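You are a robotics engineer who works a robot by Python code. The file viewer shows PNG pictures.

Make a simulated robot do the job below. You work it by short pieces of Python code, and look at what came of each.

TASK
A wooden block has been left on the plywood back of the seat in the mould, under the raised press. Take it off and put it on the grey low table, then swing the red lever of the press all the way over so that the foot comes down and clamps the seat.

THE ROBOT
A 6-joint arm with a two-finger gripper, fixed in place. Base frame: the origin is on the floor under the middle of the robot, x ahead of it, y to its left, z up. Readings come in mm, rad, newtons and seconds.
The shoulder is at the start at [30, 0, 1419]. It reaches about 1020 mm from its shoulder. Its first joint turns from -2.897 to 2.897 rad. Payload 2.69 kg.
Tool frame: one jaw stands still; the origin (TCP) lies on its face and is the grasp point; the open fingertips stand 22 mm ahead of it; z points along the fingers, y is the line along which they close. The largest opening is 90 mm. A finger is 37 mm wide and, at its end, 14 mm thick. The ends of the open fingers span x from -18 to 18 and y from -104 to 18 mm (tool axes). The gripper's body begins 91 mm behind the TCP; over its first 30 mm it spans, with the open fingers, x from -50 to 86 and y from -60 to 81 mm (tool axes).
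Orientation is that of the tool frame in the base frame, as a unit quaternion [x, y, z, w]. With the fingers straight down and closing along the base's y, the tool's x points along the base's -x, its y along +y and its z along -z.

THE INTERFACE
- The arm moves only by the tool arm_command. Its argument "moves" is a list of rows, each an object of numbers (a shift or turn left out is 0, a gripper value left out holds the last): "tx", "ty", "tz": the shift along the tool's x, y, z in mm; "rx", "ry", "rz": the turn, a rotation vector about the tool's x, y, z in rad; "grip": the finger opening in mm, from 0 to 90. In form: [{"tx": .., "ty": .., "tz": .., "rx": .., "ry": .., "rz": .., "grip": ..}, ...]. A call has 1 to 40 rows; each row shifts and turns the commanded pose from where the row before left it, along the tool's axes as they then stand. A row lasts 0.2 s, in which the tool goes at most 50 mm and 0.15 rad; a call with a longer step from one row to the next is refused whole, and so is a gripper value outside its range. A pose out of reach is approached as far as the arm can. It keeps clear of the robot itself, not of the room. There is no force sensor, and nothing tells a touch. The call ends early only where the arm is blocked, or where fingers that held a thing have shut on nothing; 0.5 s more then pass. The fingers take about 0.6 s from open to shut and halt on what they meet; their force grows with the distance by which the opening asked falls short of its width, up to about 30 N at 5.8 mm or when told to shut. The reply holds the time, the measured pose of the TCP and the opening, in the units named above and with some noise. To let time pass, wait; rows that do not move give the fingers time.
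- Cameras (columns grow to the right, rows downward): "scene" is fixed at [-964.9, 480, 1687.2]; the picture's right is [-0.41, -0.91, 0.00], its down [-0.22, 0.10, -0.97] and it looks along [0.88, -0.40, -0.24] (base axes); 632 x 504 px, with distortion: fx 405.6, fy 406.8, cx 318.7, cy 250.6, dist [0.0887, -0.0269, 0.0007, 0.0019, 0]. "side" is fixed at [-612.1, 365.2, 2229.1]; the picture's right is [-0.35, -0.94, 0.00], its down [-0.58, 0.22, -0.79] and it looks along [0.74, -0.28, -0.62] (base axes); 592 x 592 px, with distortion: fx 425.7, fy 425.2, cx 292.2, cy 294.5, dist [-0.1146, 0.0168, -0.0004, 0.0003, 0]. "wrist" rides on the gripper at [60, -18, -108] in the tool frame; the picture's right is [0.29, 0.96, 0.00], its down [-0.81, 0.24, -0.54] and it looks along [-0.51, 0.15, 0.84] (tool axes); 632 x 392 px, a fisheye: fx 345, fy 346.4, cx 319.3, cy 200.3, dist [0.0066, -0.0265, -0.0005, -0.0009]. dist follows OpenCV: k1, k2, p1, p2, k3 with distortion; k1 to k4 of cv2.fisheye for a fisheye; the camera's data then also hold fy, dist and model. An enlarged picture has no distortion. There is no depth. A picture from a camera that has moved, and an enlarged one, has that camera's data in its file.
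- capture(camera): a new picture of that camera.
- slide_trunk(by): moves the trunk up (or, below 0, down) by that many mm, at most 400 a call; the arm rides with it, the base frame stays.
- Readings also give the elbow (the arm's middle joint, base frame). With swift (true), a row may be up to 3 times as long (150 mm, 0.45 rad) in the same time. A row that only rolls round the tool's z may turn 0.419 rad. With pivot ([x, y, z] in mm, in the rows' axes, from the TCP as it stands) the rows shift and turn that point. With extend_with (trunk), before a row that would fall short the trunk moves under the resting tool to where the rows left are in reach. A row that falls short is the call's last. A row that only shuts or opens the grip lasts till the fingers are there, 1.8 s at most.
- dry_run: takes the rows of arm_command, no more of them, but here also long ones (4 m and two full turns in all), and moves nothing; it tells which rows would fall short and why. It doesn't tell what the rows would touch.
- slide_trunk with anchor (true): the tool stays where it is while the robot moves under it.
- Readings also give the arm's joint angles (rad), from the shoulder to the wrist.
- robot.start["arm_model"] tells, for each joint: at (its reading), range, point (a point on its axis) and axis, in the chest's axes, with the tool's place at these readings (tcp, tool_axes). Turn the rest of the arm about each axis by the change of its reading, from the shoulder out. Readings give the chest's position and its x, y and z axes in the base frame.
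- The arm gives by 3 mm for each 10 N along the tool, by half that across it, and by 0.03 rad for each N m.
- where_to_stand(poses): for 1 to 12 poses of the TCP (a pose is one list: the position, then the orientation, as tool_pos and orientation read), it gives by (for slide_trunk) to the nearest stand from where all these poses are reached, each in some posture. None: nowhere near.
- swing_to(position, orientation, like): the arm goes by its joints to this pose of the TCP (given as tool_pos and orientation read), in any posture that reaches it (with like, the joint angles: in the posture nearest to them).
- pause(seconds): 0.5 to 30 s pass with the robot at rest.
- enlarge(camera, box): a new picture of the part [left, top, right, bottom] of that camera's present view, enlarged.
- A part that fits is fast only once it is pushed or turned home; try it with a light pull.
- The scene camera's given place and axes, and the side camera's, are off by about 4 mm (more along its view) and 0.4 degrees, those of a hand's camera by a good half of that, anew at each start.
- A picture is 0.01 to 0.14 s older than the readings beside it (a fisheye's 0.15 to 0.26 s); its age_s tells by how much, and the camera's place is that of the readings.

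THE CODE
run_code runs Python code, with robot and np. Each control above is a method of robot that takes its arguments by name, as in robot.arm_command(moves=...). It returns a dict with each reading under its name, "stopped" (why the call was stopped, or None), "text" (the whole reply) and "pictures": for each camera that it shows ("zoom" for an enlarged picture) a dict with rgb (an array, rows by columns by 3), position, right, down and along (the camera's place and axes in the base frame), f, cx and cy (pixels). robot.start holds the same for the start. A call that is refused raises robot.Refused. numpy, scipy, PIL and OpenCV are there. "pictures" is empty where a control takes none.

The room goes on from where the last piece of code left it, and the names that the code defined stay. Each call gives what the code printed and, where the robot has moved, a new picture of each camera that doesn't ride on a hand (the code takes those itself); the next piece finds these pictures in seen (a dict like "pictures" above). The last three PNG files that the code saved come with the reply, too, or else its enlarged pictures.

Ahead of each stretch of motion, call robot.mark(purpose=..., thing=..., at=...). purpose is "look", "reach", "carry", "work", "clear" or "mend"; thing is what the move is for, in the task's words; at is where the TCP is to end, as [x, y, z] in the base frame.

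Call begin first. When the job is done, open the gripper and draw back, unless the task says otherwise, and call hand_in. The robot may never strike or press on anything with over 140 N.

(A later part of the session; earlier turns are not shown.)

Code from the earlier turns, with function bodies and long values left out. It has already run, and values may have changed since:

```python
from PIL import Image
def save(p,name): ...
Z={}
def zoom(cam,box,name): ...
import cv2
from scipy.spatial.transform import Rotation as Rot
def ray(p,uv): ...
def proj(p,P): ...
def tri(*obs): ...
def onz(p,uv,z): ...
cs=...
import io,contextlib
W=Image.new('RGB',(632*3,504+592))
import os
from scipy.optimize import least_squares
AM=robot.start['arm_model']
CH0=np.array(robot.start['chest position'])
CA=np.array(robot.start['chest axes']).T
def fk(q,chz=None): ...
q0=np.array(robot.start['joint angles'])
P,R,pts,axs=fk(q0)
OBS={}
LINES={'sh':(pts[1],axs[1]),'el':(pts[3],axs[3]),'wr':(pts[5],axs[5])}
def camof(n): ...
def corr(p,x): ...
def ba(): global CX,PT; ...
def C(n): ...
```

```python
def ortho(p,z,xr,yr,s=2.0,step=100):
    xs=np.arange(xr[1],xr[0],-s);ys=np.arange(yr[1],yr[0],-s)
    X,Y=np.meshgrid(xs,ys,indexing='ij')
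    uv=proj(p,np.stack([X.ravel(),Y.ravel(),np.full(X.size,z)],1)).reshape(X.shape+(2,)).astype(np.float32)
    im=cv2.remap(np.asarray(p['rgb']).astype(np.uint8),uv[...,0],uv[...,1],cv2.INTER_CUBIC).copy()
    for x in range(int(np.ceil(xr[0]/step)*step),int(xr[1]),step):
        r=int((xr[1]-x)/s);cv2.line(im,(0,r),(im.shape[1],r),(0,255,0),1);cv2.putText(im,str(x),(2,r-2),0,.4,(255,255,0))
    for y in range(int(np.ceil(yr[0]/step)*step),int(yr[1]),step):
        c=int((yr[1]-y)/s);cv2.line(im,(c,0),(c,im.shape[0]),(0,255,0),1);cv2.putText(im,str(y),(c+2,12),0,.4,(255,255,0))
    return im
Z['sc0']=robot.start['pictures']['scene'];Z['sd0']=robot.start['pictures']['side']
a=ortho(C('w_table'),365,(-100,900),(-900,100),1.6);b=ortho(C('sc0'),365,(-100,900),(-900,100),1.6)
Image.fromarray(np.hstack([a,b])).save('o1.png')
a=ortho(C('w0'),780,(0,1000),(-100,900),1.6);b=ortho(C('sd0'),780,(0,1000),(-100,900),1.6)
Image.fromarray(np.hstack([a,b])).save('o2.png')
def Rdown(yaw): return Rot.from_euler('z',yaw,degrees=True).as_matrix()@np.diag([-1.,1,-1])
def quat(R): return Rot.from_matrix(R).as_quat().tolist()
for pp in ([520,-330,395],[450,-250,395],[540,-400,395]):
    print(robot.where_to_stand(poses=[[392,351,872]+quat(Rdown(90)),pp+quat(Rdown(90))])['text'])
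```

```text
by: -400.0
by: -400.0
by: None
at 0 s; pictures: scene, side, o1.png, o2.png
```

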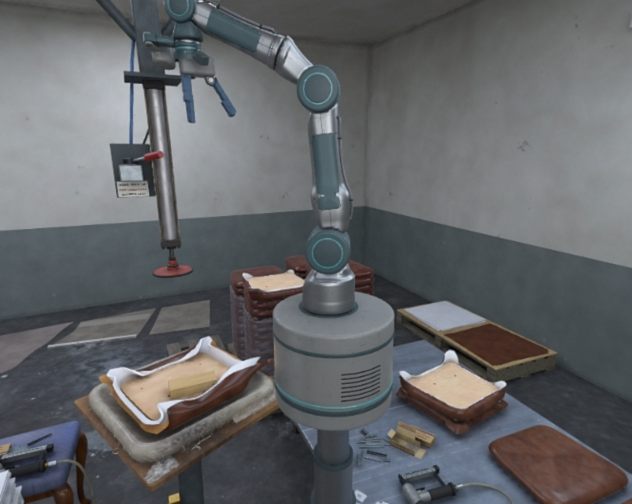

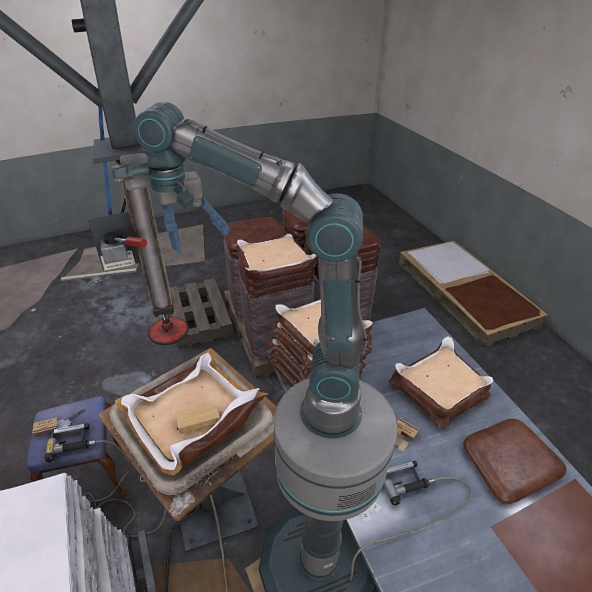

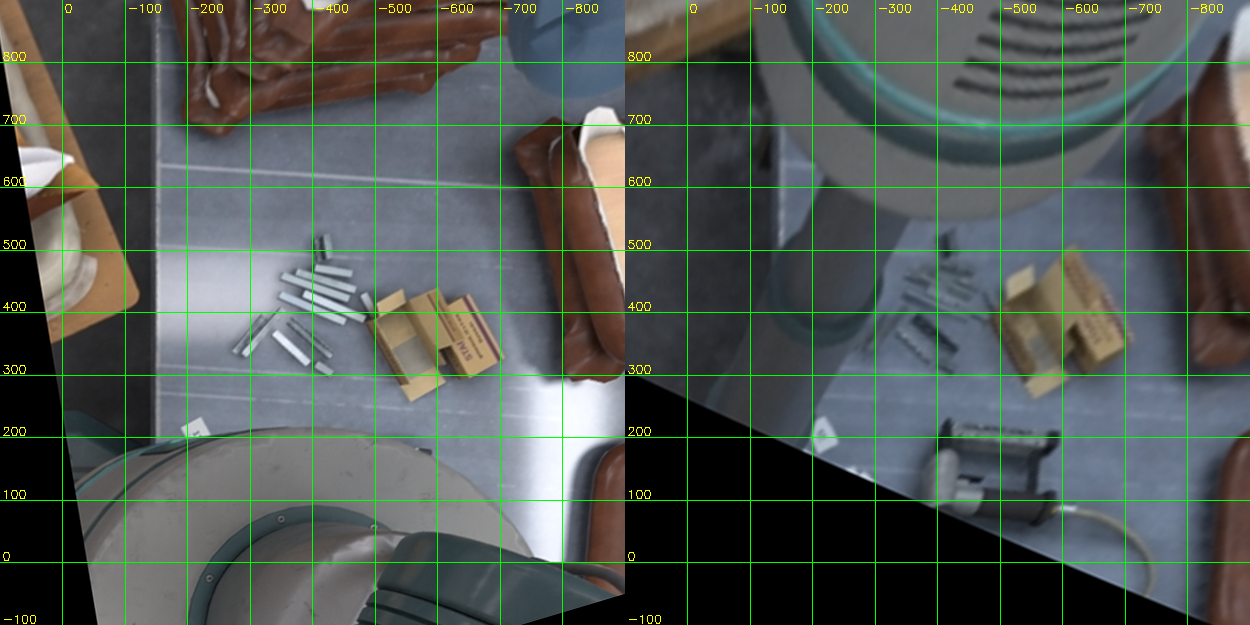

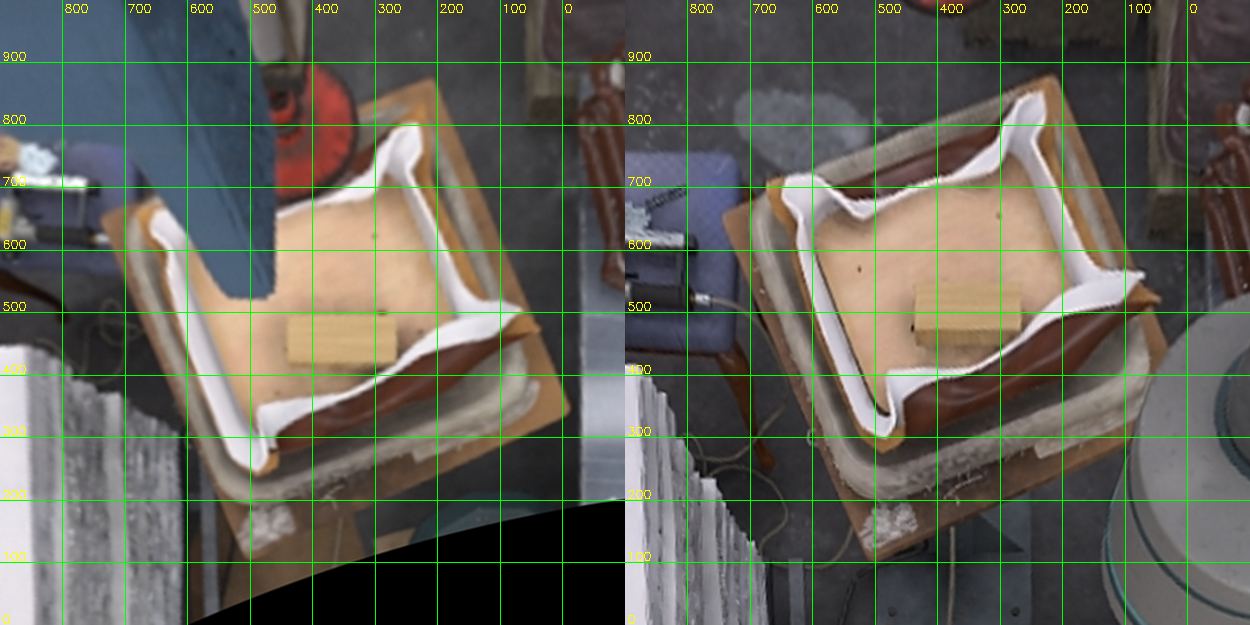

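```python
from scipy.interpolate import CubicSpline,PchipInterpolator
from scipy.spatial.transform import Slerp
LO=np.array([r[0] for r in AM['range']]);HI=np.array([r[1] for r in AM['range']]);IDX=[0,1,3,4,5,6]
def ik(P,R,q,chz):
    def f(x):
        qq=np.zeros(7);qq[IDX]=x;p,r,_,_=fk(qq,chz)
        return np.r_[(p-P)/200,Rot.from_matrix(r@R.T).as_rotvec()]
    s=least_squares(f,np.clip(np.array(q)[IDX],LO[IDX]+1e-4,HI[IDX]-1e-4),bounds=(LO[IDX],HI[IDX]))
    qq=np.zeros(7);qq[IDX]=s.x;return qq,np.linalg.norm(s.fun)
def spheres(q,chz):
    P,R,pts,axs=fk(q,chz);S=[]
    def seg(a,b,r,n,name):
        for t in np.linspace(0,1,n): S.append((a+(b-a)*t,r,name))
    seg(pts[1],pts[3],55,10,'upper');seg(pts[3]-axs[3]*25,pts[3]+axs[3]*25,65,3,'elbow')
    seg(pts[3],pts[4],50,4,'fore');seg(pts[4],pts[5],50,8,'fore');seg(pts[5]-axs[5]*15,pts[5]+axs[5]*15,55,3,'wrist')
    T=lambda *v:P+R@np.array(v,float)
    seg(T(0,0,-200),T(0,0,-130),48,3,'hand');seg(T(0,-35,-115),T(0,10,-115),36,2,'hand')
    seg(T(60,-18,-120),T(60,-18,-120),30,1,'cam');seg(T(0,60,-170),T(0,95,-170),32,2,'side');seg(T(-20,60,-135),T(20,60,-135),40,2,'side')
    return S
def dcyl(p,c,r,z0,z1):
    a=np.hypot(p[0]-c[0],p[1]-c[1])-r;b=max(z0-p[2],p[2]-z1)
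    return np.hypot(max(a,0),max(b,0))+min(max(a,b),0)
def dbox(p,c,h,yaw=0):
    v=np.abs(Rot.from_euler('z',-yaw,degrees=True).apply(p-np.array(c)))-np.array(h)
    return np.linalg.norm(np.maximum(v,0))+min(v.max(),0)
OBST={'foot':lambda p:dcyl(p,(499,380),76,1264,1285),'cyl':lambda p:dcyl(p,(499,380),46,1280,1900),
'top':lambda p:dbox(p,(500,380,1885),(60,85,12)),'post':lambda p:dbox(p,(500,380,2200),(45,45,320)),
'valve':lambda p:dbox(p,(503,470,1615),(35,55,86)),
'mould':lambda p:dbox(p,(495,362,830),(295,290,70),23),'stack':lambda p:dbox(p,(920,-430,560),(240,260,220)),
'paper':lambda p:dbox(p,(0,900,600),(350,330,600))}
def check(poses,q,chz,verbose=True):
    best={}
    for i,(P,R) in enumerate(poses):
        q,e=ik(P,R,q,chz);m=(1e9,)
        for c,r,n in spheres(q,chz):
            for k,f in OBST.items():
                d=f(c)-r
                if d<best.get(k,(1e9,))[0]: best[k]=(round(d),n,i)
                if d<m[0]: m=(round(d),n,k)
        if verbose: print(i,P.round(0),q.round(2),round(e,3),m)
    print(best);return q
def bez(ctrl,t):
    c=np.array(ctrl,float)[None].repeat(len(t),0)
    while c.shape[1]>1: c=c[:,:-1]*(1-t[:,None,None])+c[:,1:]*t[:,None,None]
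    return c[:,0]
def timed(Ps,Rs,vmax=45,wmax=.135,ramp=3):
    Ps=np.array(Ps);dp=np.linalg.norm(np.diff(Ps,axis=0),axis=1);dr=(Rs[:-1].inv()*Rs[1:]).magnitude()
    s=np.r_[0,np.cumsum(np.maximum(dp/vmax,dr/wmax)+1e-9)]
    n=1
    while True:
        k=np.arange(n)+.5;v=np.minimum(1,np.minimum(k,n-k)/ramp)
        if v.sum()>=s[-1]: break
        n+=1
    u=np.minimum(np.cumsum(v)/v.sum()*s[-1],s[-1])
    return list(zip(np.stack([np.interp(u,s,Ps[:,i]) for i in range(3)],1),Slerp(s,Rs)(u).as_matrix()))
def smooth(x): x=np.clip(x,0,1);return x*x*(3-2*x)
def path(ctrl,R0,R1,r0=0,r1=1,**kw):
    t=np.linspace(0,1,400);Ps=bez(ctrl,t);s=np.r_[0,np.cumsum(np.linalg.norm(np.diff(Ps,axis=0),axis=1))];s/=s[-1]
    x=np.clip((s-r0)/(r1-r0),0,1)
    return timed(Ps,Slerp([0,1],Rot.from_matrix([R0,R1]))(.5*x+.5*smooth(x)),**kw)
def rows(P,R,poses,grips=None):
    out=[]
    for i,(p,r) in enumerate(poses):
        t=R.T@(p-P);w=Rot.from_matrix(R.T@r).as_rotvec()
        d=dict(zip(['tx','ty','tz','rx','ry','rz'],[round(float(x),5) for x in np.r_[t,w]]))
        if grips is not None and grips[i] is not None: d['grip']=float(grips[i])
        out.append(d);P,R=p,r
    return out
def pose(r): return np.array(r['tool_pos']),Rot.from_quat(r['orientation']).as_matrix()
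ps=path([(198,311,1393),(260,300,1200),(290,335,985),(388,352,935)],Rdown(0),Rdown(90),0,.9)
q1=check(ps,q0,1418-380)
```

```text
0 [ 200.  311. 1386.] [-1.07 -0.04  0.    1.22  0.    1.96  1.06] 0.0 (194, 'side', 'cyl')
1 [ 207.  310. 1366.] [-1.06 -0.06  0.    1.31  0.    1.9   1.  ] 0.0 (189, 'wrist', 'cyl')
2 [ 217.  309. 1331.] [-1.03 -0.08  0.    1.43  0.    1.8   0.88] 0.0 (180, 'wrist', 'cyl')
3 [ 227.  309. 1293.] [-1.01 -0.1   0.    1.55  0.    1.69  0.72] 0.0 (170, 'wrist', 'cyl')
4 [ 237.  310. 1260.] [-0.99 -0.1   0.    1.64  0.    1.6   0.57] 0.0 (161, 'wrist', 'cyl')
5 [ 245.  311. 1229.] [-0.97 -0.09  0.    1.71  0.    1.52  0.43] 0.0 (153, 'wrist', 'cyl')
6 [ 253.  313. 1200.] [-0.95 -0.08  0.    1.78  0.    1.44  0.29] 0.0 (134, 'hand', 'foot')
7 [ 261.  315. 1171.] [-0.94 -0.06  0.    1.83  0.    1.37  0.14] 0.0 (119, 'hand', 'foot')
8 [ 270.  318. 1142.] [-0.93 -0.03  0.    1.88  0.    1.29  0.  ] 0.0 (106, 'hand', 'foot')
9 [ 279.  321. 1113.] [-0.91  0.    0.    1.92  0.    1.21 -0.14] 0.0 (98, 'hand', 'foot')
10 [ 289.  324. 1082.] [-0.9   0.05  0.    1.96  0.    1.14 -0.28] 0.0 (82, 'wrist', 'foot')
11 [ 302.  329. 1049.] [-0.88  0.1   0.    1.98  0.    1.05 -0.43] 0.0 (64, 'wrist', 'foot')
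12 [ 319.  335. 1013.] [-0.86  0.18  0.    2.    0.    0.97 -0.58] 0.0 (47, 'wrist', 'foot')
13 [341. 341. 977.] [-0.83  0.27  0.    1.98  0.    0.89 -0.71] 0.0 (38, 'wrist', 'foot')
14 [365. 347. 951.] [-0.81  0.35  0.    1.95  0.    0.85 -0.77] 0.0 (38, 'wrist', 'foot')
15 [382. 351. 938.] [-0.79  0.39  0.    1.91  0.    0.84 -0.79] 0.0 (40, 'wrist', 'foot')
16 [388. 352. 935.] [-0.78  0.41  0.    1.9   0.    0.83 -0.79] 0.0 (41, 'fore', 'foot')
{'foot': (38, 'wrist', 14), 'cyl': (68, 'wrist', 16), 'top': (282, 'wrist', 0), 'post': (298, 'wrist', 0), 'valve': (192, 'wrist', 5), 'mould': (114, 'hand', 16), 'stack': (573, 'cam', 16), 'paper': (154, 'wrist', 16)}
at 0 s; pictures: none, as the robot has not moved
```

```python
robot.mark(purpose='reach',thing='wooden block',at=[394,352,873])
r=robot.slide_trunk(by=-380);print(r['text'])
P,R=pose(r)
ps=path([P,(250,300,1200),(275,332,975),(388,352,935)],R,Rdown(90.4),0,.9)
mv=rows(P,R,ps);d=robot.dry_run(moves=mv);print(d['text'])
check(ps,r['joint angles'],r['chest position'][2],False)
```

```text
clock: 5.1
tool_pos: [196.1, 308.9, 1392.7]
orientation: [0.0, 1.0, 0.0, -0.001]
gripper_width: 89.9
joint angles: [-1.079, -0.038, 0.0, 1.197, 0.0, 1.983, 1.079]
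elbow: [41.9, 21.5, 1446.0]
trunk travel left (down, up): [-107.0, 433.0]
chest position: [1.1, 1.3, 1039.1]
chest axes: [[1.0, 0.0, -0.0007], [0.0, 1.0, -0.0008], [0.0007, 0.0008, 1.0]]
every row is in reach
{'foot': (41, 'wrist', 14), 'cyl': (68, 'wrist', 16), 'top': (283, 'wrist', 0), 'post': (300, 'wrist', 0), 'valve': (199, 'wrist', 5), 'mould': (114, 'hand', 16), 'stack': (573, 'cam', 16), 'paper': (154, 'wrist', 16)}
at 5 s; pictures: scene, side
```

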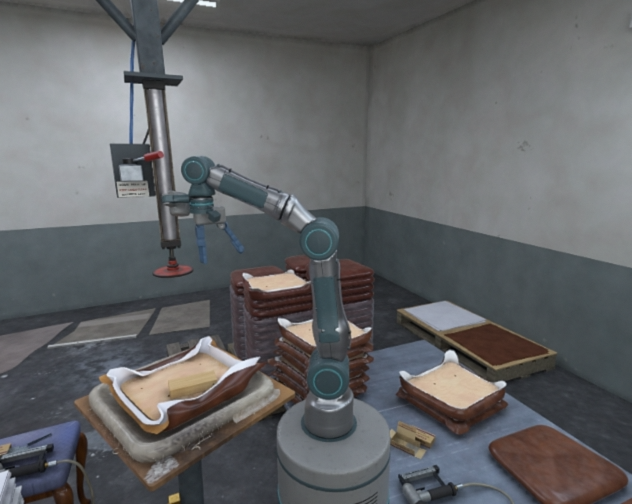

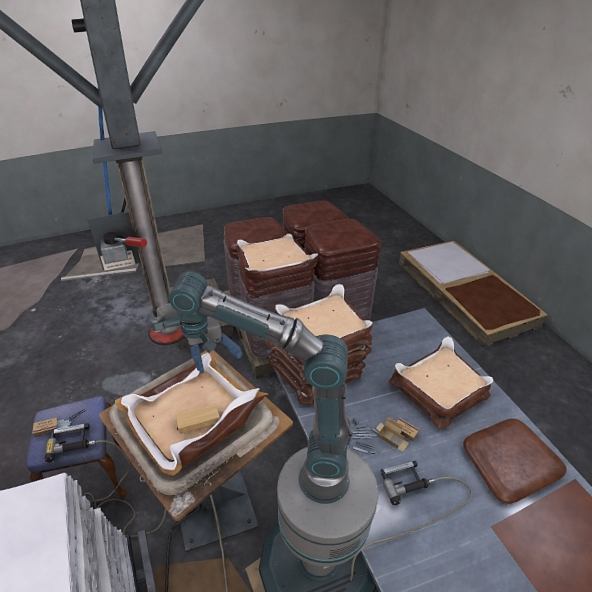

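```python
def zq(cam,box,name):
    with contextlib.redirect_stdout(io.StringIO()): return zoom(cam,box,name)
def cap(name):
    Z[name]=robot.capture(camera='wrist')['pictures']['wrist'];save(Z[name],name+'.png');return Z[name]
w=cap('w1');u=proj(w,[430,351,880])[0];print(u)
zq('wrist',[int(u[0]-70),int(u[1]-70),int(u[0]+70),int(u[1]+70)],'w1_blk')
zq('side',[335,395,433,493],'sd_stap')
r=robot.arm_command(moves=mv);print(r['text']);CMD=ps[-1]
cap('w2');
```

```text
[306.08720102 159.51173191]
clock: 9.6
tool_pos: [387.8, 353.1, 935.1]
orientation: [0.707, -0.707, 0.003, 0.0]
gripper_width: 89.9
joint angles: [-0.782, 0.403, 0.0, 1.901, -0.007, 0.836, -0.787]
elbow: [164.2, 139.7, 1396.5]
joints allow a turn about the tool's z of: [3.665, -2.094]
trunk travel left (down, up): [-107.0, 433.0]
chest position: [2.4, 1.7, 1037.9]
chest axes: [[1.0, 0.0, -0.0018], [0.0, 1.0, -0.0014], [0.0018, 0.0014, 1.0]]
at 10 s; pictures: scene, side, w1_blk.png, sd_stap.png, w2.png
```

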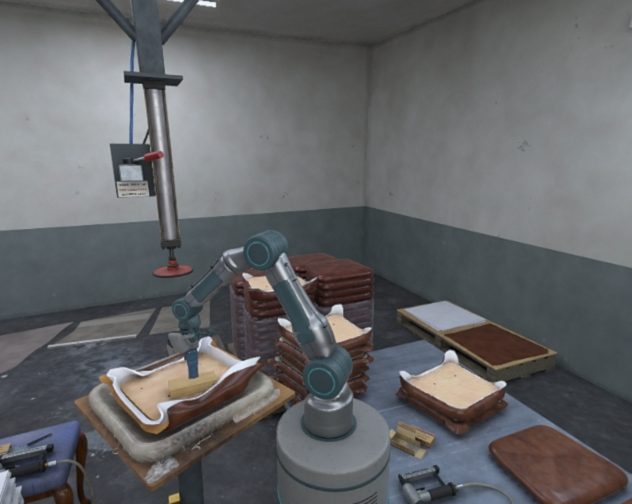

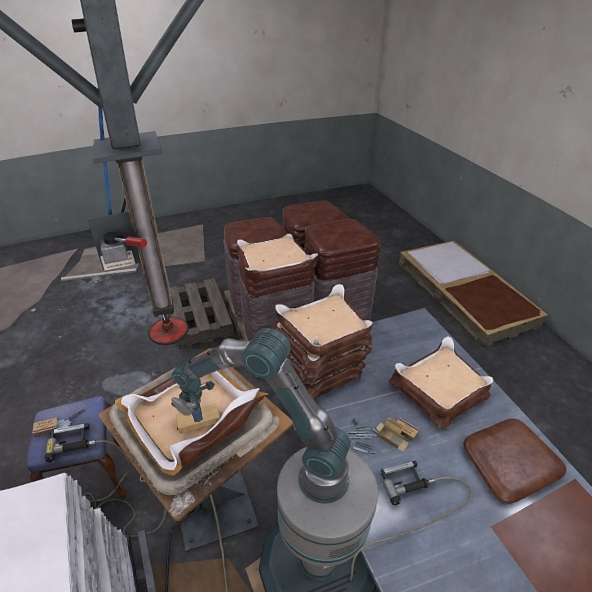

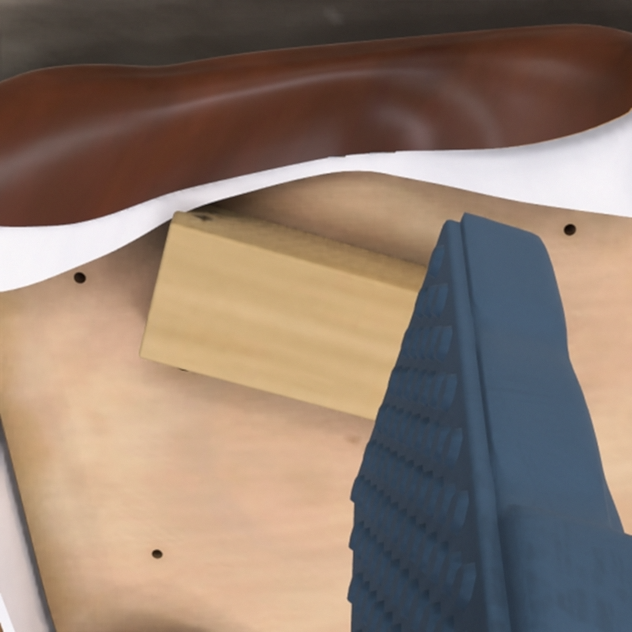

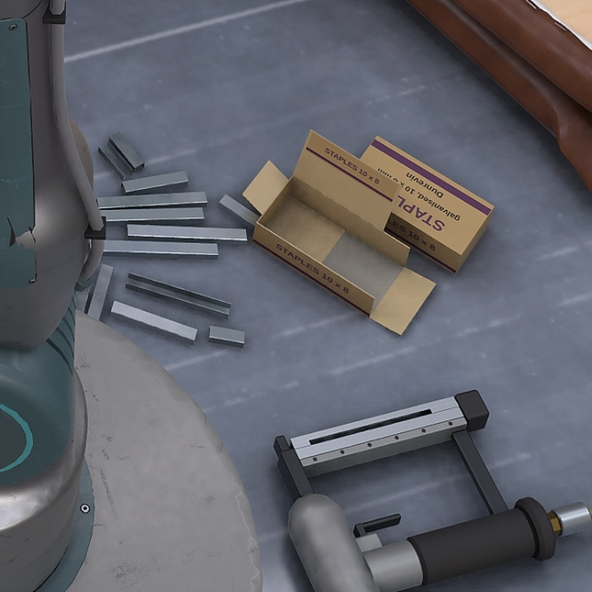

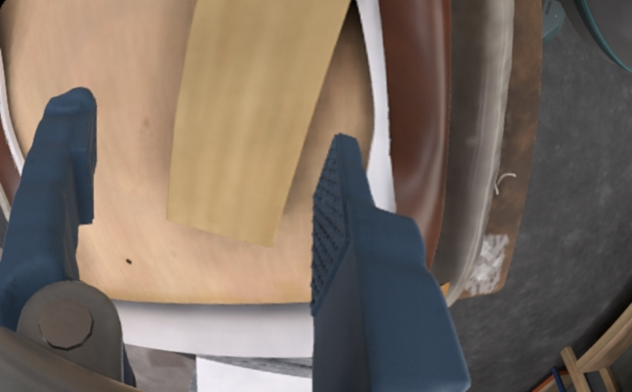

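```python
OBS['A'].append(('w2',(166.5,219.5)));OBS['D'].append(('w2',(272.5,247)))
OBS['B'].append(('w1_blk',(139.5,355)));OBS['C'].append(('w1_blk',(172,219)));OBS['hole'].append(('w1_blk',(157,553.5)))
OBS['h2']=[('w_blk',(112,304)),('w1_blk',(80,278))];OBS['h3']=[('w_blk',(536,259)),('w1_blk',(570,229.5))]
OBS['h4']=[('w2',(129,261)),('sd_blk',(30.5,278)),('sc_seat',(212,210))]
OBS['staple'].append(('sd_stap',(227,334)));OBS['staple2'].append(('sd_stap',(154,321)));OBS['flap'].append(('sd_stap',(436,284)))
ba()
for uv in [(195,0),(178,100),(166.5,219.5),(272.5,247),(308,120),(350,5)]: print(uv,onz(C('w2'),uv,PT['A'][2]))
zq('scene',[150,335,245,411],'sc_pre');zq('side',[150,350,248,448],'sd_pre');
```

```text
cost 6.4837303596697655
[[ 1.3731  0.3179 -0.6674 -0.0002 -0.0002  0.0048]
 [ 2.6776  0.5781 -0.0228  0.0031  0.0049  0.0009]
 [-0.7191 -1.3386  0.0943  0.0017 -0.0015  0.0005]]
A [464.6 429.5 881.2] [1.1 1.3 2.5]
B [464.6 271.3 880.5] [1.5 1.1 2.7]
C [394.1 271.4 881.4] [1.3 1.  2.6]
D [396.2 429.6 881.3] [1.  1.2 2.3]
hole [595.8 303.3 846.1] [2.  1.2 3.1]
Dbot [396.2 429.9 848.1] [2.9 1.3 3.3]
tip [ 399.1  387.9 1669.8] [3.1 1.4 1.6]
rodbase [ 484.8  462.5 1649.8] [3.4 1.5 1.7]
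hubtop [ 501.8  473.8 1655.1] [3.4 1.5 1.7]
pTL [ 532.3  523.7 1700.4] [3.6 1.6 1.7]
pBL [ 533.1  523.8 1531.5] [3.4 1.6 1.9]
lBR [ 528.2  429.2 1533. ] [3.4 1.5 1.9]
lTR [ 526.7  429.  1583.4] [3.4 1.5 1.8]
foot [ 499.2  379.6 1274. ] [2.8 1.3 2.2]
hole1 [ 560.6 -878.   473.3] [6.9 7.3 8.7]
hole2 [  579.2 -1033.2   473.9] [7.4 8.6 9.2]
tcorner [ 1168.6 -1294.1   366.4] [19.2 16.9 15.6]
staple [ 311.1 -415.2  369. ] [4.2 3.6 7.5]
staple2 [ 340.9 -360.7  374.6] [4.2 3.4 7.4]
flap [ 289.6 -610.3  367.5] [4.4 4.6 7.9]
hinge [ 181.1  264.  1856.6] [3.3 1.5 1.4]
sh [ -22.1   28.5 1419.1] [2.4 1.4 1.5]
el [  -1.4   45.6 1826.4] [2.7 1.6 1.2]
wr [ 165.7  328.3 2010.7] [2.9 1.5 1.3]
h2 [448.9 234.7 849.8] [3.3 1.3 7.5]
h3 [359.3 449.1 849.6] [2.8 2.  8.4]
h4 [512.3 516.7 847.3] [1.6 1.6 2.8]
(195, 0) [464.9 301.5 881.2]
(178, 100) [464.1 352.7 881.2]
(166.5, 219.5) [464.7 429.8 881.2]
(272.5, 247) [396.1 429.5 881.2]
(308, 120) [397.2 346.2 881.2]
(350, 5) [395.  287.  881.2]
at 10 s; pictures: sc_pre.png, sd_pre.png
```

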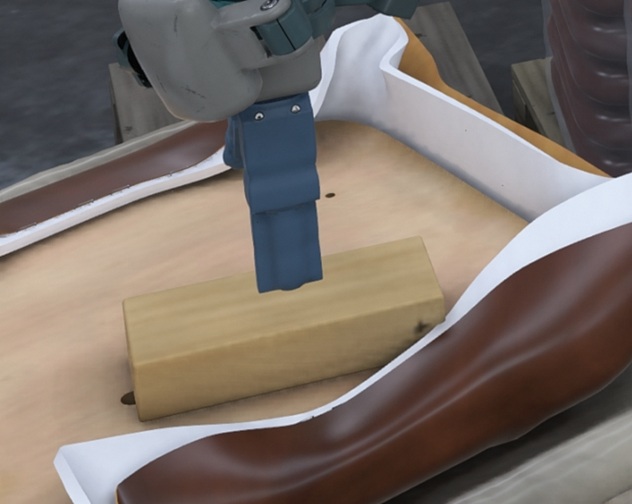

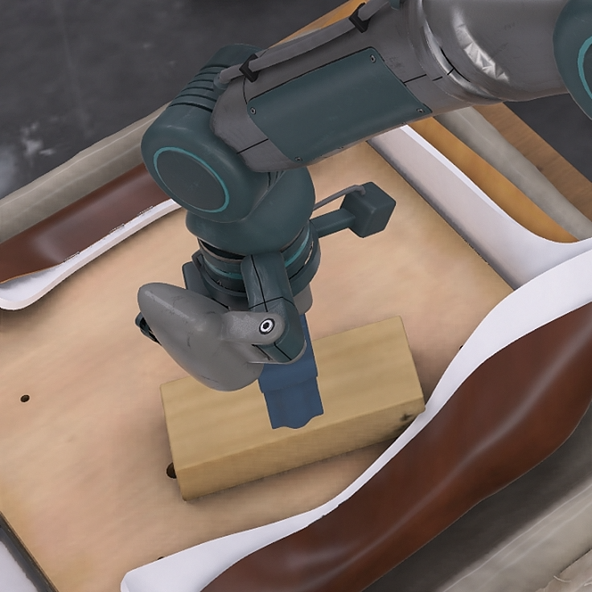

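```python
P,R=pose(r)
ps=path([P,(391,351,915),(391,350.5,890),(393.5,350.5,872.5)],R,Rdown(89.8),vmax=18,ramp=2)
mv=rows(P,R,ps)+[{'grip':0}]
r=robot.arm_command(moves=mv);print(r['text'])
cap('w3');zq('scene',[150,335,245,411],'sc_g');zq('side',[150,350,248,448],'sd_g');
```

```text
clock: 12.3
tool_pos: [394.3, 350.6, 874.3]
orientation: [0.708, -0.706, -0.002, 0.001]
gripper_width: 72.1
joint angles: [-0.764, 0.506, 0.0, 1.936, 0.005, 0.698, -0.813]
elbow: [197.5, 160.1, 1374.8]
joints allow a turn about the tool's z of: [3.84, -2.094]
trunk travel left (down, up): [-107.0, 433.0]
chest position: [2.7, 1.9, 1037.9]
chest axes: [[1.0, 0.0, -0.0021], [0.0, 1.0, -0.0015], [0.0021, 0.0015, 1.0]]
at 12 s; pictures: scene, side, w3.png, sc_g.png, sd_g.png
```

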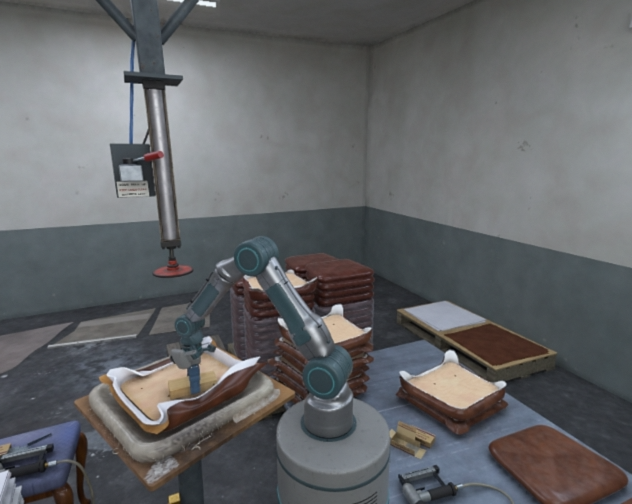

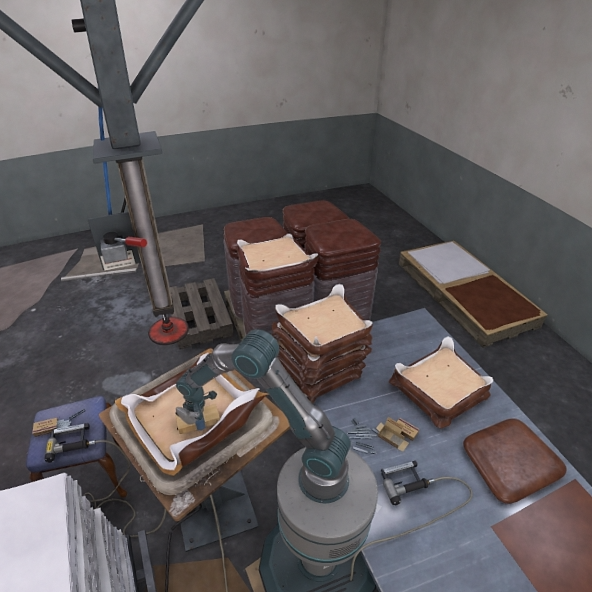

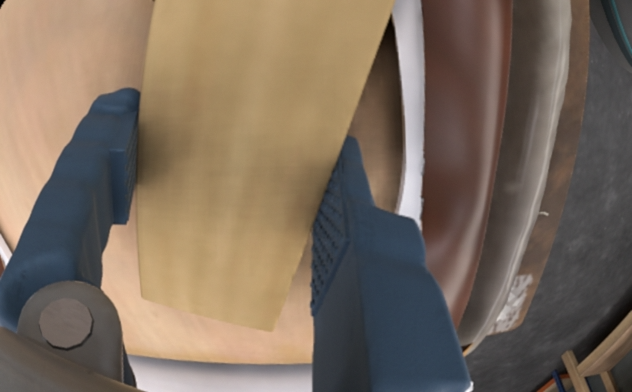

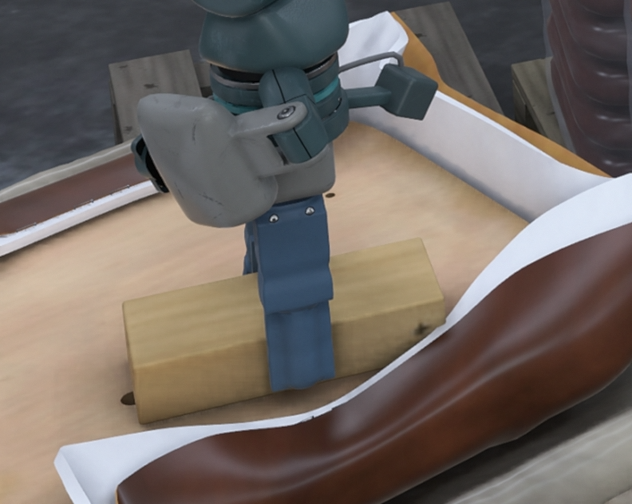

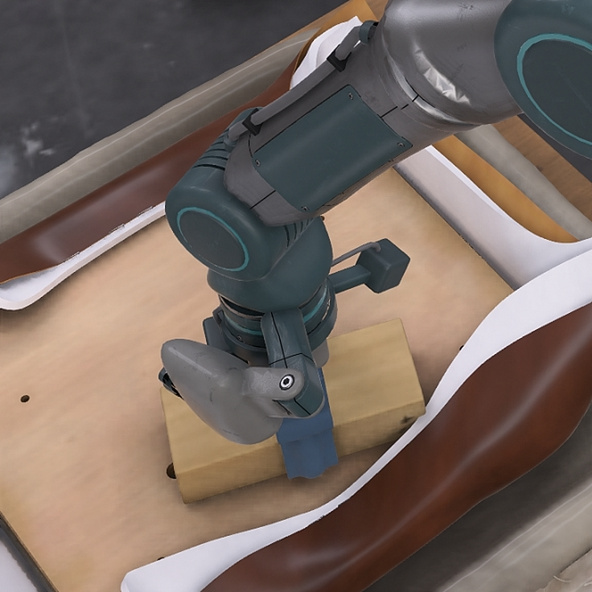

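```python
print('flap tip',tri((C('sc_seat'),(527,131)),(C('sd_seat'),(503,148))),tri((C('sc_seat'),(548,143)),(C('sd_seat'),(530,162))))
robot.mark(purpose='carry',thing='wooden block',at=[515,-280,392])
P,R=pose(r);Pg,Rg=P,R
ps=path([P,(395,351,900),(395,350,930),(394,338,945)],R,R,vmax=22,ramp=2)
r=robot.arm_command(moves=rows(P,R,ps));print(r['text'])
cap('w4');zq('scene',[150,325,245,401],'sc_l');
P,R=pose(r)
ps=path([P,(392,300,990),(390,50,1010),(420,-230,1050),(515,-290,900),(515,-280,650),(515,-280,455)],R,Rdown(90),vmax=42)
check(ps,r['joint angles'],r['chest position'][2]);mv=rows(P,R,ps);print(robot.dry_run(moves=mv)['text'])
```

```text
flap tip (array([470. ,  90.2, 888.3]), [1.0, 1.0]) (array([441.5,  63.1, 877.4]), [3.5, 3.5])
clock: 13.9
tool_pos: [393.6, 337.4, 942.6]
orientation: [0.708, -0.706, -0.003, 0.001]
gripper_width: 72.1
joint angles: [-0.747, 0.379, 0.0, 1.913, 0.007, 0.85, -0.833]
elbow: [165.5, 126.0, 1401.5]
joints allow a turn about the tool's z of: [3.84, -2.094]
trunk travel left (down, up): [-107.0, 433.0]
chest position: [2.5, 1.7, 1037.9]
chest axes: [[1.0, 0.0, -0.0019], [0.0, 1.0, -0.0014], [0.0019, 0.0014, 1.0]]
0 [393. 333. 947.] [-0.74  0.37  0.    1.92  0.01  0.86 -0.84] 0.0 (31, 'wrist', 'foot')
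1 [393. 315. 958.] [-0.71  0.33  0.    1.94  0.01  0.87 -0.87] 0.0 (28, 'wrist', 'foot')
2 [393. 282. 969.] [-0.66  0.28  0.    2.    0.01  0.87 -0.92] 0.0 (33, 'wrist', 'foot')
3 [394. 241. 978.] [-0.58  0.21  0.    2.05  0.01  0.88 -0.99] 0.0 (49, 'wrist', 'foot')
4 [396. 200. 985.] [-0.5   0.16  0.    2.1   0.01  0.88 -1.08] 0.0 (75, 'wrist', 'foot')
5 [399. 159. 989.] [-0.41  0.12  0.    2.14  0.01  0.88 -1.17] 0.0 (106, 'wrist', 'foot')
6 [402. 118. 992.] [-0.31  0.09  0.    2.17  0.    0.88 -1.27] 0.0 (140, 'wrist', 'foot')
7 [406.  77. 993.] [-0.2   0.08  0.    2.19  0.    0.88 -1.38] 0.0 (172, 'hand', 'mould')
8 [411.  36. 991.] [-0.09  0.08  0.    2.19  0.    0.88 -1.48] 0.0 (170, 'hand', 'mould')
9 [417.  -5. 987.] [ 0.01  0.09  0.    2.18  0.    0.87 -1.59] 0.0 (167, 'hand', 'mould')
10 [424. -45. 980.] [ 0.12  0.13  0.    2.17  0.    0.85 -1.69] 0.0 (166, 'hand', 'mould')
11 [433. -85. 969.] [ 0.21  0.17  0.    2.14  0.    0.83 -1.78] 0.0 (170, 'hand', 'mould')
12 [ 442. -122.  953.] [ 0.29  0.24  0.    2.11  0.    0.8  -1.86] 0.0 (170, 'side', 'mould')
13 [ 452. -157.  932.] [ 0.36  0.31  0.    2.07  0.    0.77 -1.93] 0.0 (171, 'side', 'mould')
14 [ 462. -187.  906.] [ 0.41  0.39  0.    2.02  0.    0.73 -1.98] 0.0 (174, 'side', 'mould')
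15 [ 472. -213.  876.] [ 0.45  0.48  0.    1.98  0.    0.68 -2.02] 0.0 (179, 'side', 'mould')
16 [ 481. -234.  841.] [ 0.48  0.58  0.    1.93  0.    0.64 -2.05] 0.0 (185, 'side', 'mould')
17 [ 489. -249.  803.] [ 0.5   0.67  0.    1.89 -0.    0.59 -2.07] 0.0 (172, 'hand', 'stack')
18 [ 496. -261.  764.] [ 0.51  0.76  0.    1.84 -0.    0.54 -2.08] 0.0 (142, 'hand', 'stack')
19 [ 502. -269.  724.] [ 0.52  0.86  0.    1.8  -0.    0.49 -2.09] 0.0 (118, 'hand', 'stack')
20 [ 507. -274.  683.] [ 0.52  0.95  0.    1.75 -0.    0.44 -2.09] 0.0 (103, 'hand', 'stack')
21 [ 510. -278.  642.] [ 0.52  1.04  0.    1.69 -0.    0.4  -2.1 ] 0.0 (99, 'hand', 'stack')
22 [ 513. -279.  600.] [ 0.52  1.14  0.    1.63  0.    0.37 -2.1 ] 0.0 (96, 'hand', 'stack')
23 [ 514. -280.  559.] [ 0.52  1.23  0.    1.57  0.    0.34 -2.1 ] 0.0 (95, 'hand', 'stack')
24 [ 515. -280.  517.] [ 0.52  1.33  0.    1.49  0.    0.32 -2.1 ] 0.0 (94, 'hand', 'stack')
25 [ 515. -280.  483.] [ 0.52  1.41  0.    1.42  0.    0.31 -2.09] 0.0 (94, 'hand', 'stack')
26 [ 515. -280.  462.] [ 0.52  1.46  0.    1.37  0.    0.31 -2.09] 0.0 (94, 'hand', 'stack')
27 [ 515. -280.  455.] [ 0.52  1.48  0.    1.36  0.    0.31 -2.09] 0.0 (94, 'hand', 'stack')
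{'foot': (28, 'wrist', 1), 'cyl': (59, 'wrist', 1), 'top': (504, 'elbow', 0), 'post': (528, 'fore', 1), 'valve': (281, 'fore', 0), 'mould': (126, 'hand', 0), 'stack': (94, 'hand', 27), 'paper': (175, 'wrist', 0)}
every row is in reach
at 14 s; pictures: scene, side, w4.png, sc_l.png
```

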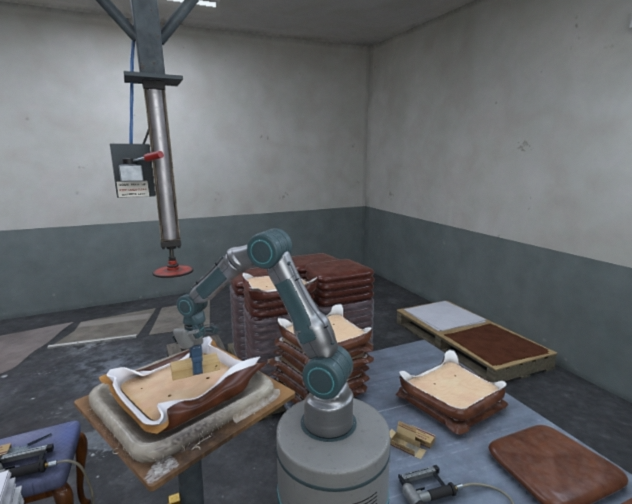

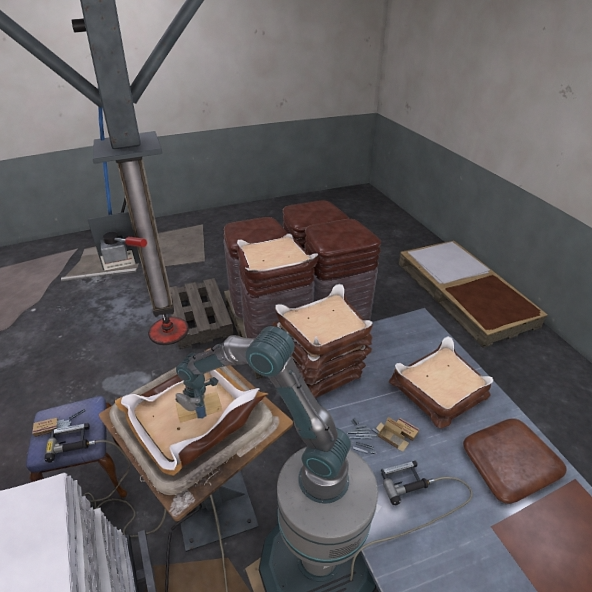

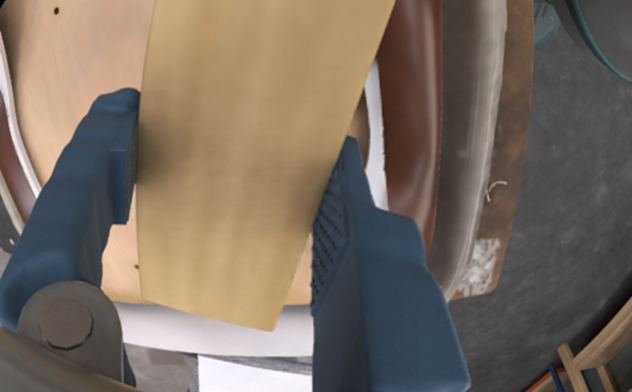

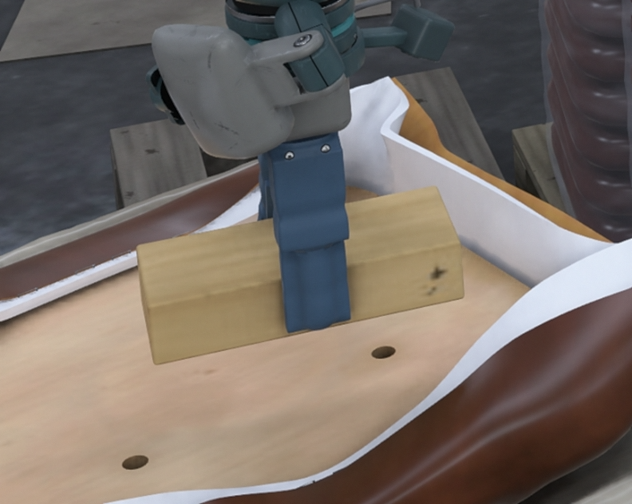

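```python
zq('side',[280,370,400,490],'sd_patch')
ps=path([P,(388,290,965),(388,50,990),(420,-230,1040),(515,-290,900),(515,-280,650),(515,-280,450)],R,Rdown(90),vmax=42)
check(ps,r['joint angles'],r['chest position'][2],False);mv=rows(P,R,ps)
r=robot.arm_command(moves=mv);print(r['text'])
cap('w5');zq('side',[280,370,400,490],'sd_patch2');
```

```text
{'foot': (34, 'wrist', 0), 'cyl': (63, 'wrist', 0), 'top': (504, 'elbow', 0), 'post': (530, 'elbow', 0), 'valve': (283, 'fore', 0), 'mould': (124, 'hand', 0), 'stack': (94, 'hand', 27), 'paper': (176, 'wrist', 0)}
clock: 20.4
tool_pos: [517.2, -281.3, 451.5]
orientation: [0.708, -0.706, 0.001, -0.001]
gripper_width: 72.1
joint angles: [0.522, 1.478, 0.0, 1.356, 0.002, 0.302, -2.098]
elbow: [382.7, -200.0, 1033.3]
joints allow a turn about the tool's z of: [5.061, -0.873]
trunk travel left (down, up): [-107.0, 433.0]
chest position: [2.8, -2.1, 1039.0]
chest axes: [[1.0, 0.0, -0.0034], [0.0, 1.0, 0.0021], [0.0034, -0.0021, 1.0]]
at 20 s; pictures: scene, side, sd_patch.png, w5.png, sd_patch2.png
```

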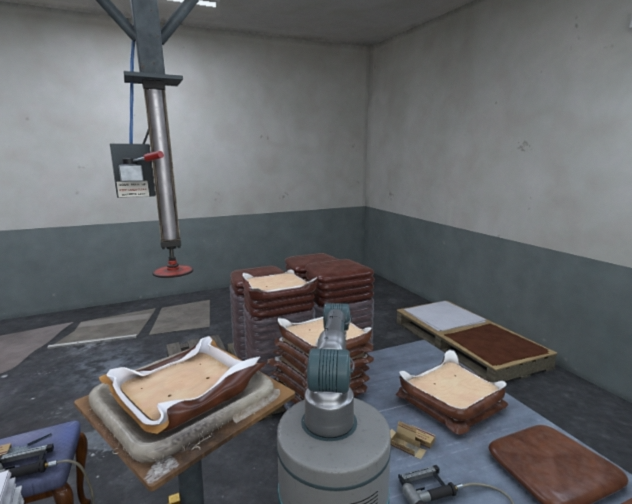

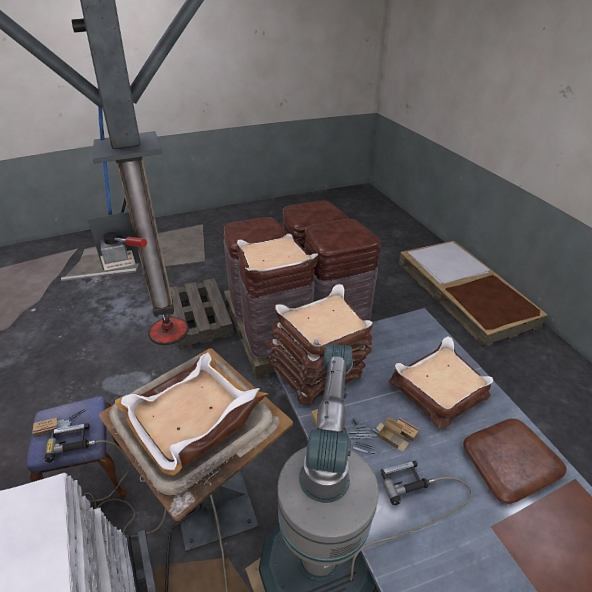

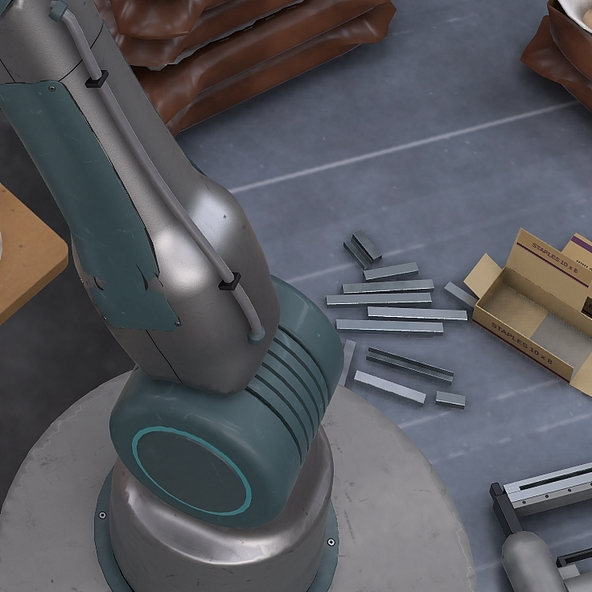

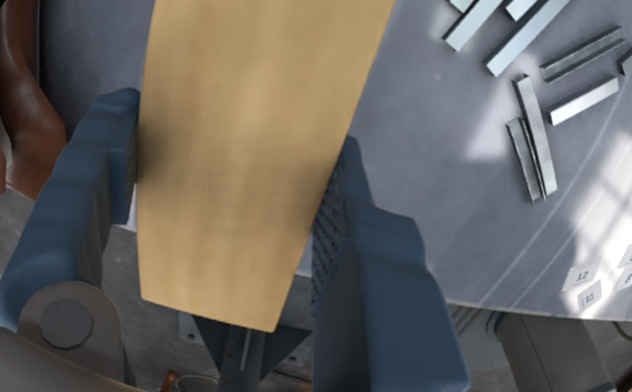

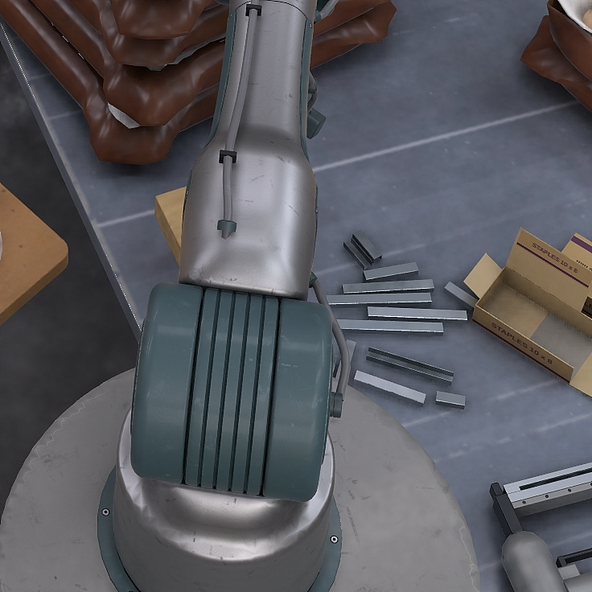

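```python
zq('wrist',[425,0,632,210],'w5_st');zq('wrist',[545,240,632,327],'w5_lab');zq('wrist',[0,0,160,260],'w5_l');
```

```text
at 20 s; pictures: w5_st.png, w5_lab.png, w5_l.png
```

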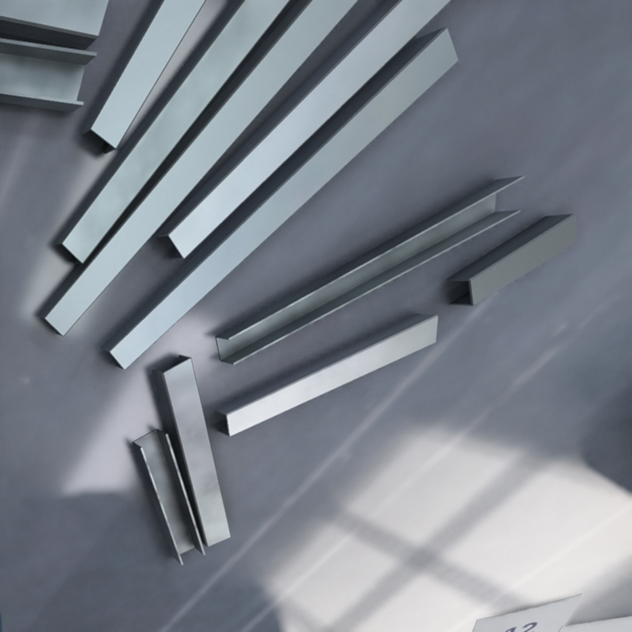

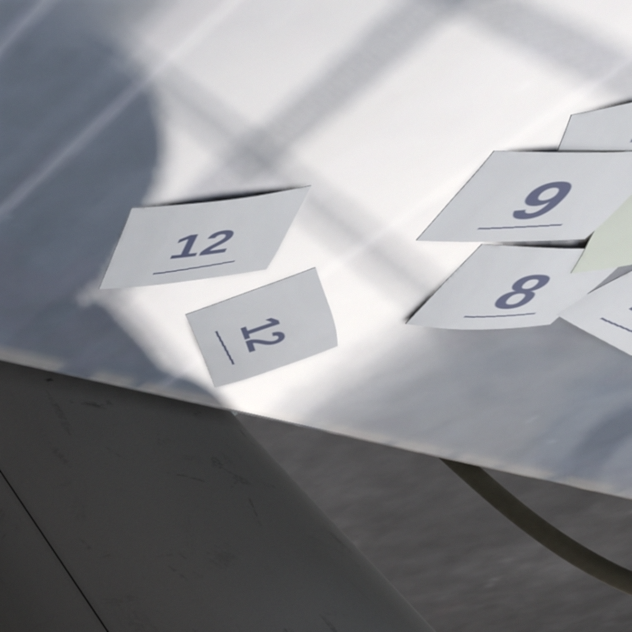

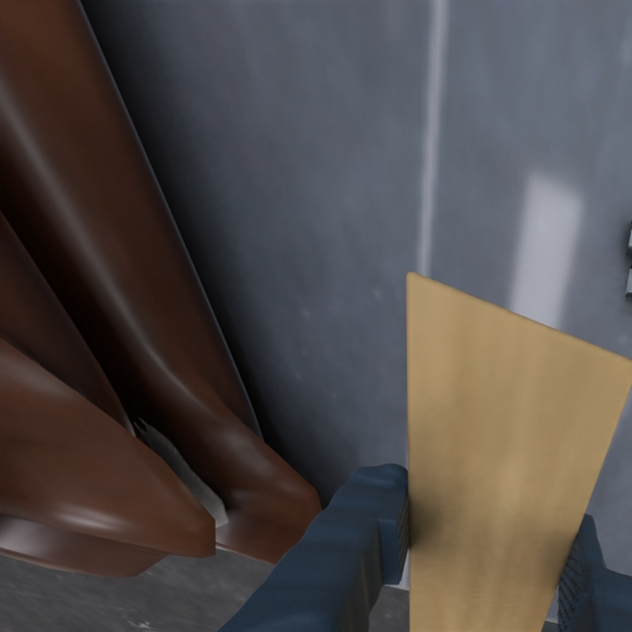

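```python
st=[((103,140),(364,273)),((72,254),(343,286.5)),((54,326),(327,298)),((177,247),(368,309.5)),((116,359),(337,322)),((452,45),(442.5,325.5)),((228,425),(356.5,373.5)),((437,329),(424.5,397)),((472,292),(437,395))]
for a,b in st: print(tri((C('w5_st'),a),(C('sd_patch'),b)))
print('label',tri((C('w5_lab'),(203,244)),(C('sc_table'),(190,476))))
for i in (0,2,4,6): OBS['s%d'%i]=[('w5_st',st[i][0]),('sd_patch',st[i][1])]
OBS['lab']=[('w5_lab',(203,244)),('sc_table',(190,476))]
OBS['s6'].append(('w_table',(498.5,313.5)));OBS['s4'].append(('w_table',(494.5,336.5)));OBS['s2'].append(('w_table',(493.5,349)))
ba()
for uv in [(0,360),(632,498)]: print(onz(C('w5_lab'),uv,363))
```

```text
(array([ 473. , -398.3,  371.6]), [1.6, 1.6])
(array([ 466.3, -369.3,  371.6]), [1.7, 1.7])
(array([ 460.3, -347.3,  370.7]), [1.6, 1.6])
(array([ 432.1, -381.7,  370.4]), [1.7, 1.7])
(array([ 430.8, -344.2,  370. ]), [1.7, 1.7])
(array([ 386.9, -446.6,  369.6]), [1.8, 1.8])
(array([ 369.8, -335.5,  369.3]), [2.0, 2.0])
(array([ 320.6, -388.5,  369.7]), [1.6, 1.6])
(array([ 318.6, -401.9,  368.6]), [1.7, 1.7])
label (array([ 205.5, -214.5,  362.8]), [1.5, 1.5])
cost 8.213161897556738
[[ 1.8271  0.1622 -0.9078 -0.0007 -0.001   0.0053]
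 [ 3.3234  0.8857  0.0495  0.003   0.0038  0.0012]
 [-0.2571 -1.3707 -1.725   0.0009 -0.0006 -0.0004]]
A [465.  430.7 880.5] [1.1 1.  2.4]
B [465.1 272.3 879.9] [1.4 0.9 2.6]
C [394.3 272.4 880.9] [1.3 0.8 2.5]
D [395.9 430.7 881.1] [1.  1.  2.2]
hole [596.7 304.5 845.3] [1.9 1.  2.9]
Dbot [396.4 431.1 847.6] [2.9 1.1 3.3]
tip [ 398.9  388.4 1669.7] [3.1 1.3 1.5]
rodbase [ 484.7  463.2 1649.8] [3.3 1.4 1.7]
hubtop [ 501.7  474.5 1655.1] [3.4 1.5 1.7]
pTL [ 532.1  524.3 1700.4] [3.6 1.6 1.7]
pBL [ 533.   524.6 1531.5] [3.4 1.5 1.9]
lBR [ 528.1  429.9 1533. ] [3.3 1.4 1.9]
lTR [ 526.6  429.7 1583.4] [3.4 1.4 1.8]
foot [ 499.3  380.5 1273.8] [2.8 1.1 2.1]
hole1 [ 562.7 -878.   470.8] [6.7 7.1 8.3]
hole2 [  581.4 -1033.5   471.3] [7.2 8.3 8.8]
tcorner [ 1170.9 -1293.4   363.9] [19.1 16.7 15.4]
staple [ 312.1 -414.3  367.3] [4.1 3.4 7.2]
staple2 [ 341.9 -359.6  373. ] [4.1 3.2 7.1]
flap [ 290.7 -609.5  365.7] [4.3 4.4 7.6]
hinge [ 180.8  264.3 1856.4] [3.3 1.5 1.4]
sh [ -22.2   29.  1418.9] [2.3 1.4 1.4]
el [  -1.7   45.9 1826.1] [2.6 1.6 1.1]
wr [ 165.4  328.5 2010.6] [2.9 1.5 1.3]
h2 [448.9 235.6 850.3] [3.2 1.2 7.4]
h3 [359.1 450.5 849.2] [2.8 1.8 8.4]
h4 [512.7 518.  846.9] [1.6 1.4 2.7]
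s0 [ 472.9 -398.   372.3] [1.5 1.6 3.6]
s2 [ 460.1 -347.   370.8] [1.5 1.2 3.3]
s4 [ 430.4 -343.8  370.2] [1.7 1.2 3. ]
s6 [ 369.4 -335.1  369.9] [1.9 1.2 2.7]
lab [ 203.9 -213.8  363.4] [2.8 1.5 2.5]
[ 223.4 -149.3  363. ]
[ -60.4 -150.1  363. ]
at 20 s; pictures: none, as the robot has not moved
```

```python
robot.mark(purpose='carry',thing='wooden block',at=[517,-281,388.5])
P,R=pose(r)
zs=[443,428,413,402,395,391,388.3]
ps=[(np.array([517,-281,z]),R) for z in zs]
r=robot.arm_command(moves=rows(P,R,ps));print(r['text'])
cap('w6');zq('side',[280,375,378,473],'sd_patch3');zq('wrist',[425,0,632,210],'w6_st');
```

```text
clock: 22.1
tool_pos: [518.1, -278.5, 388.4]
orientation: [0.708, -0.706, 0.0, -0.002]
gripper_width: 72.1
joint angles: [0.518, 1.639, 0.0, 1.176, 0.005, 0.321, -2.098]
elbow: [380.4, -199.7, 973.1]
joints allow a turn about the tool's z of: [5.061, -0.873]
trunk travel left (down, up): [-107.0, 433.0]
chest position: [2.6, -2.0, 1039.1]
chest axes: [[1.0, 0.0, -0.0031], [0.0, 1.0, 0.002], [0.0031, -0.002, 1.0]]
at 22 s; pictures: scene, side, w6.png, sd_patch3.png, w6_st.png
```

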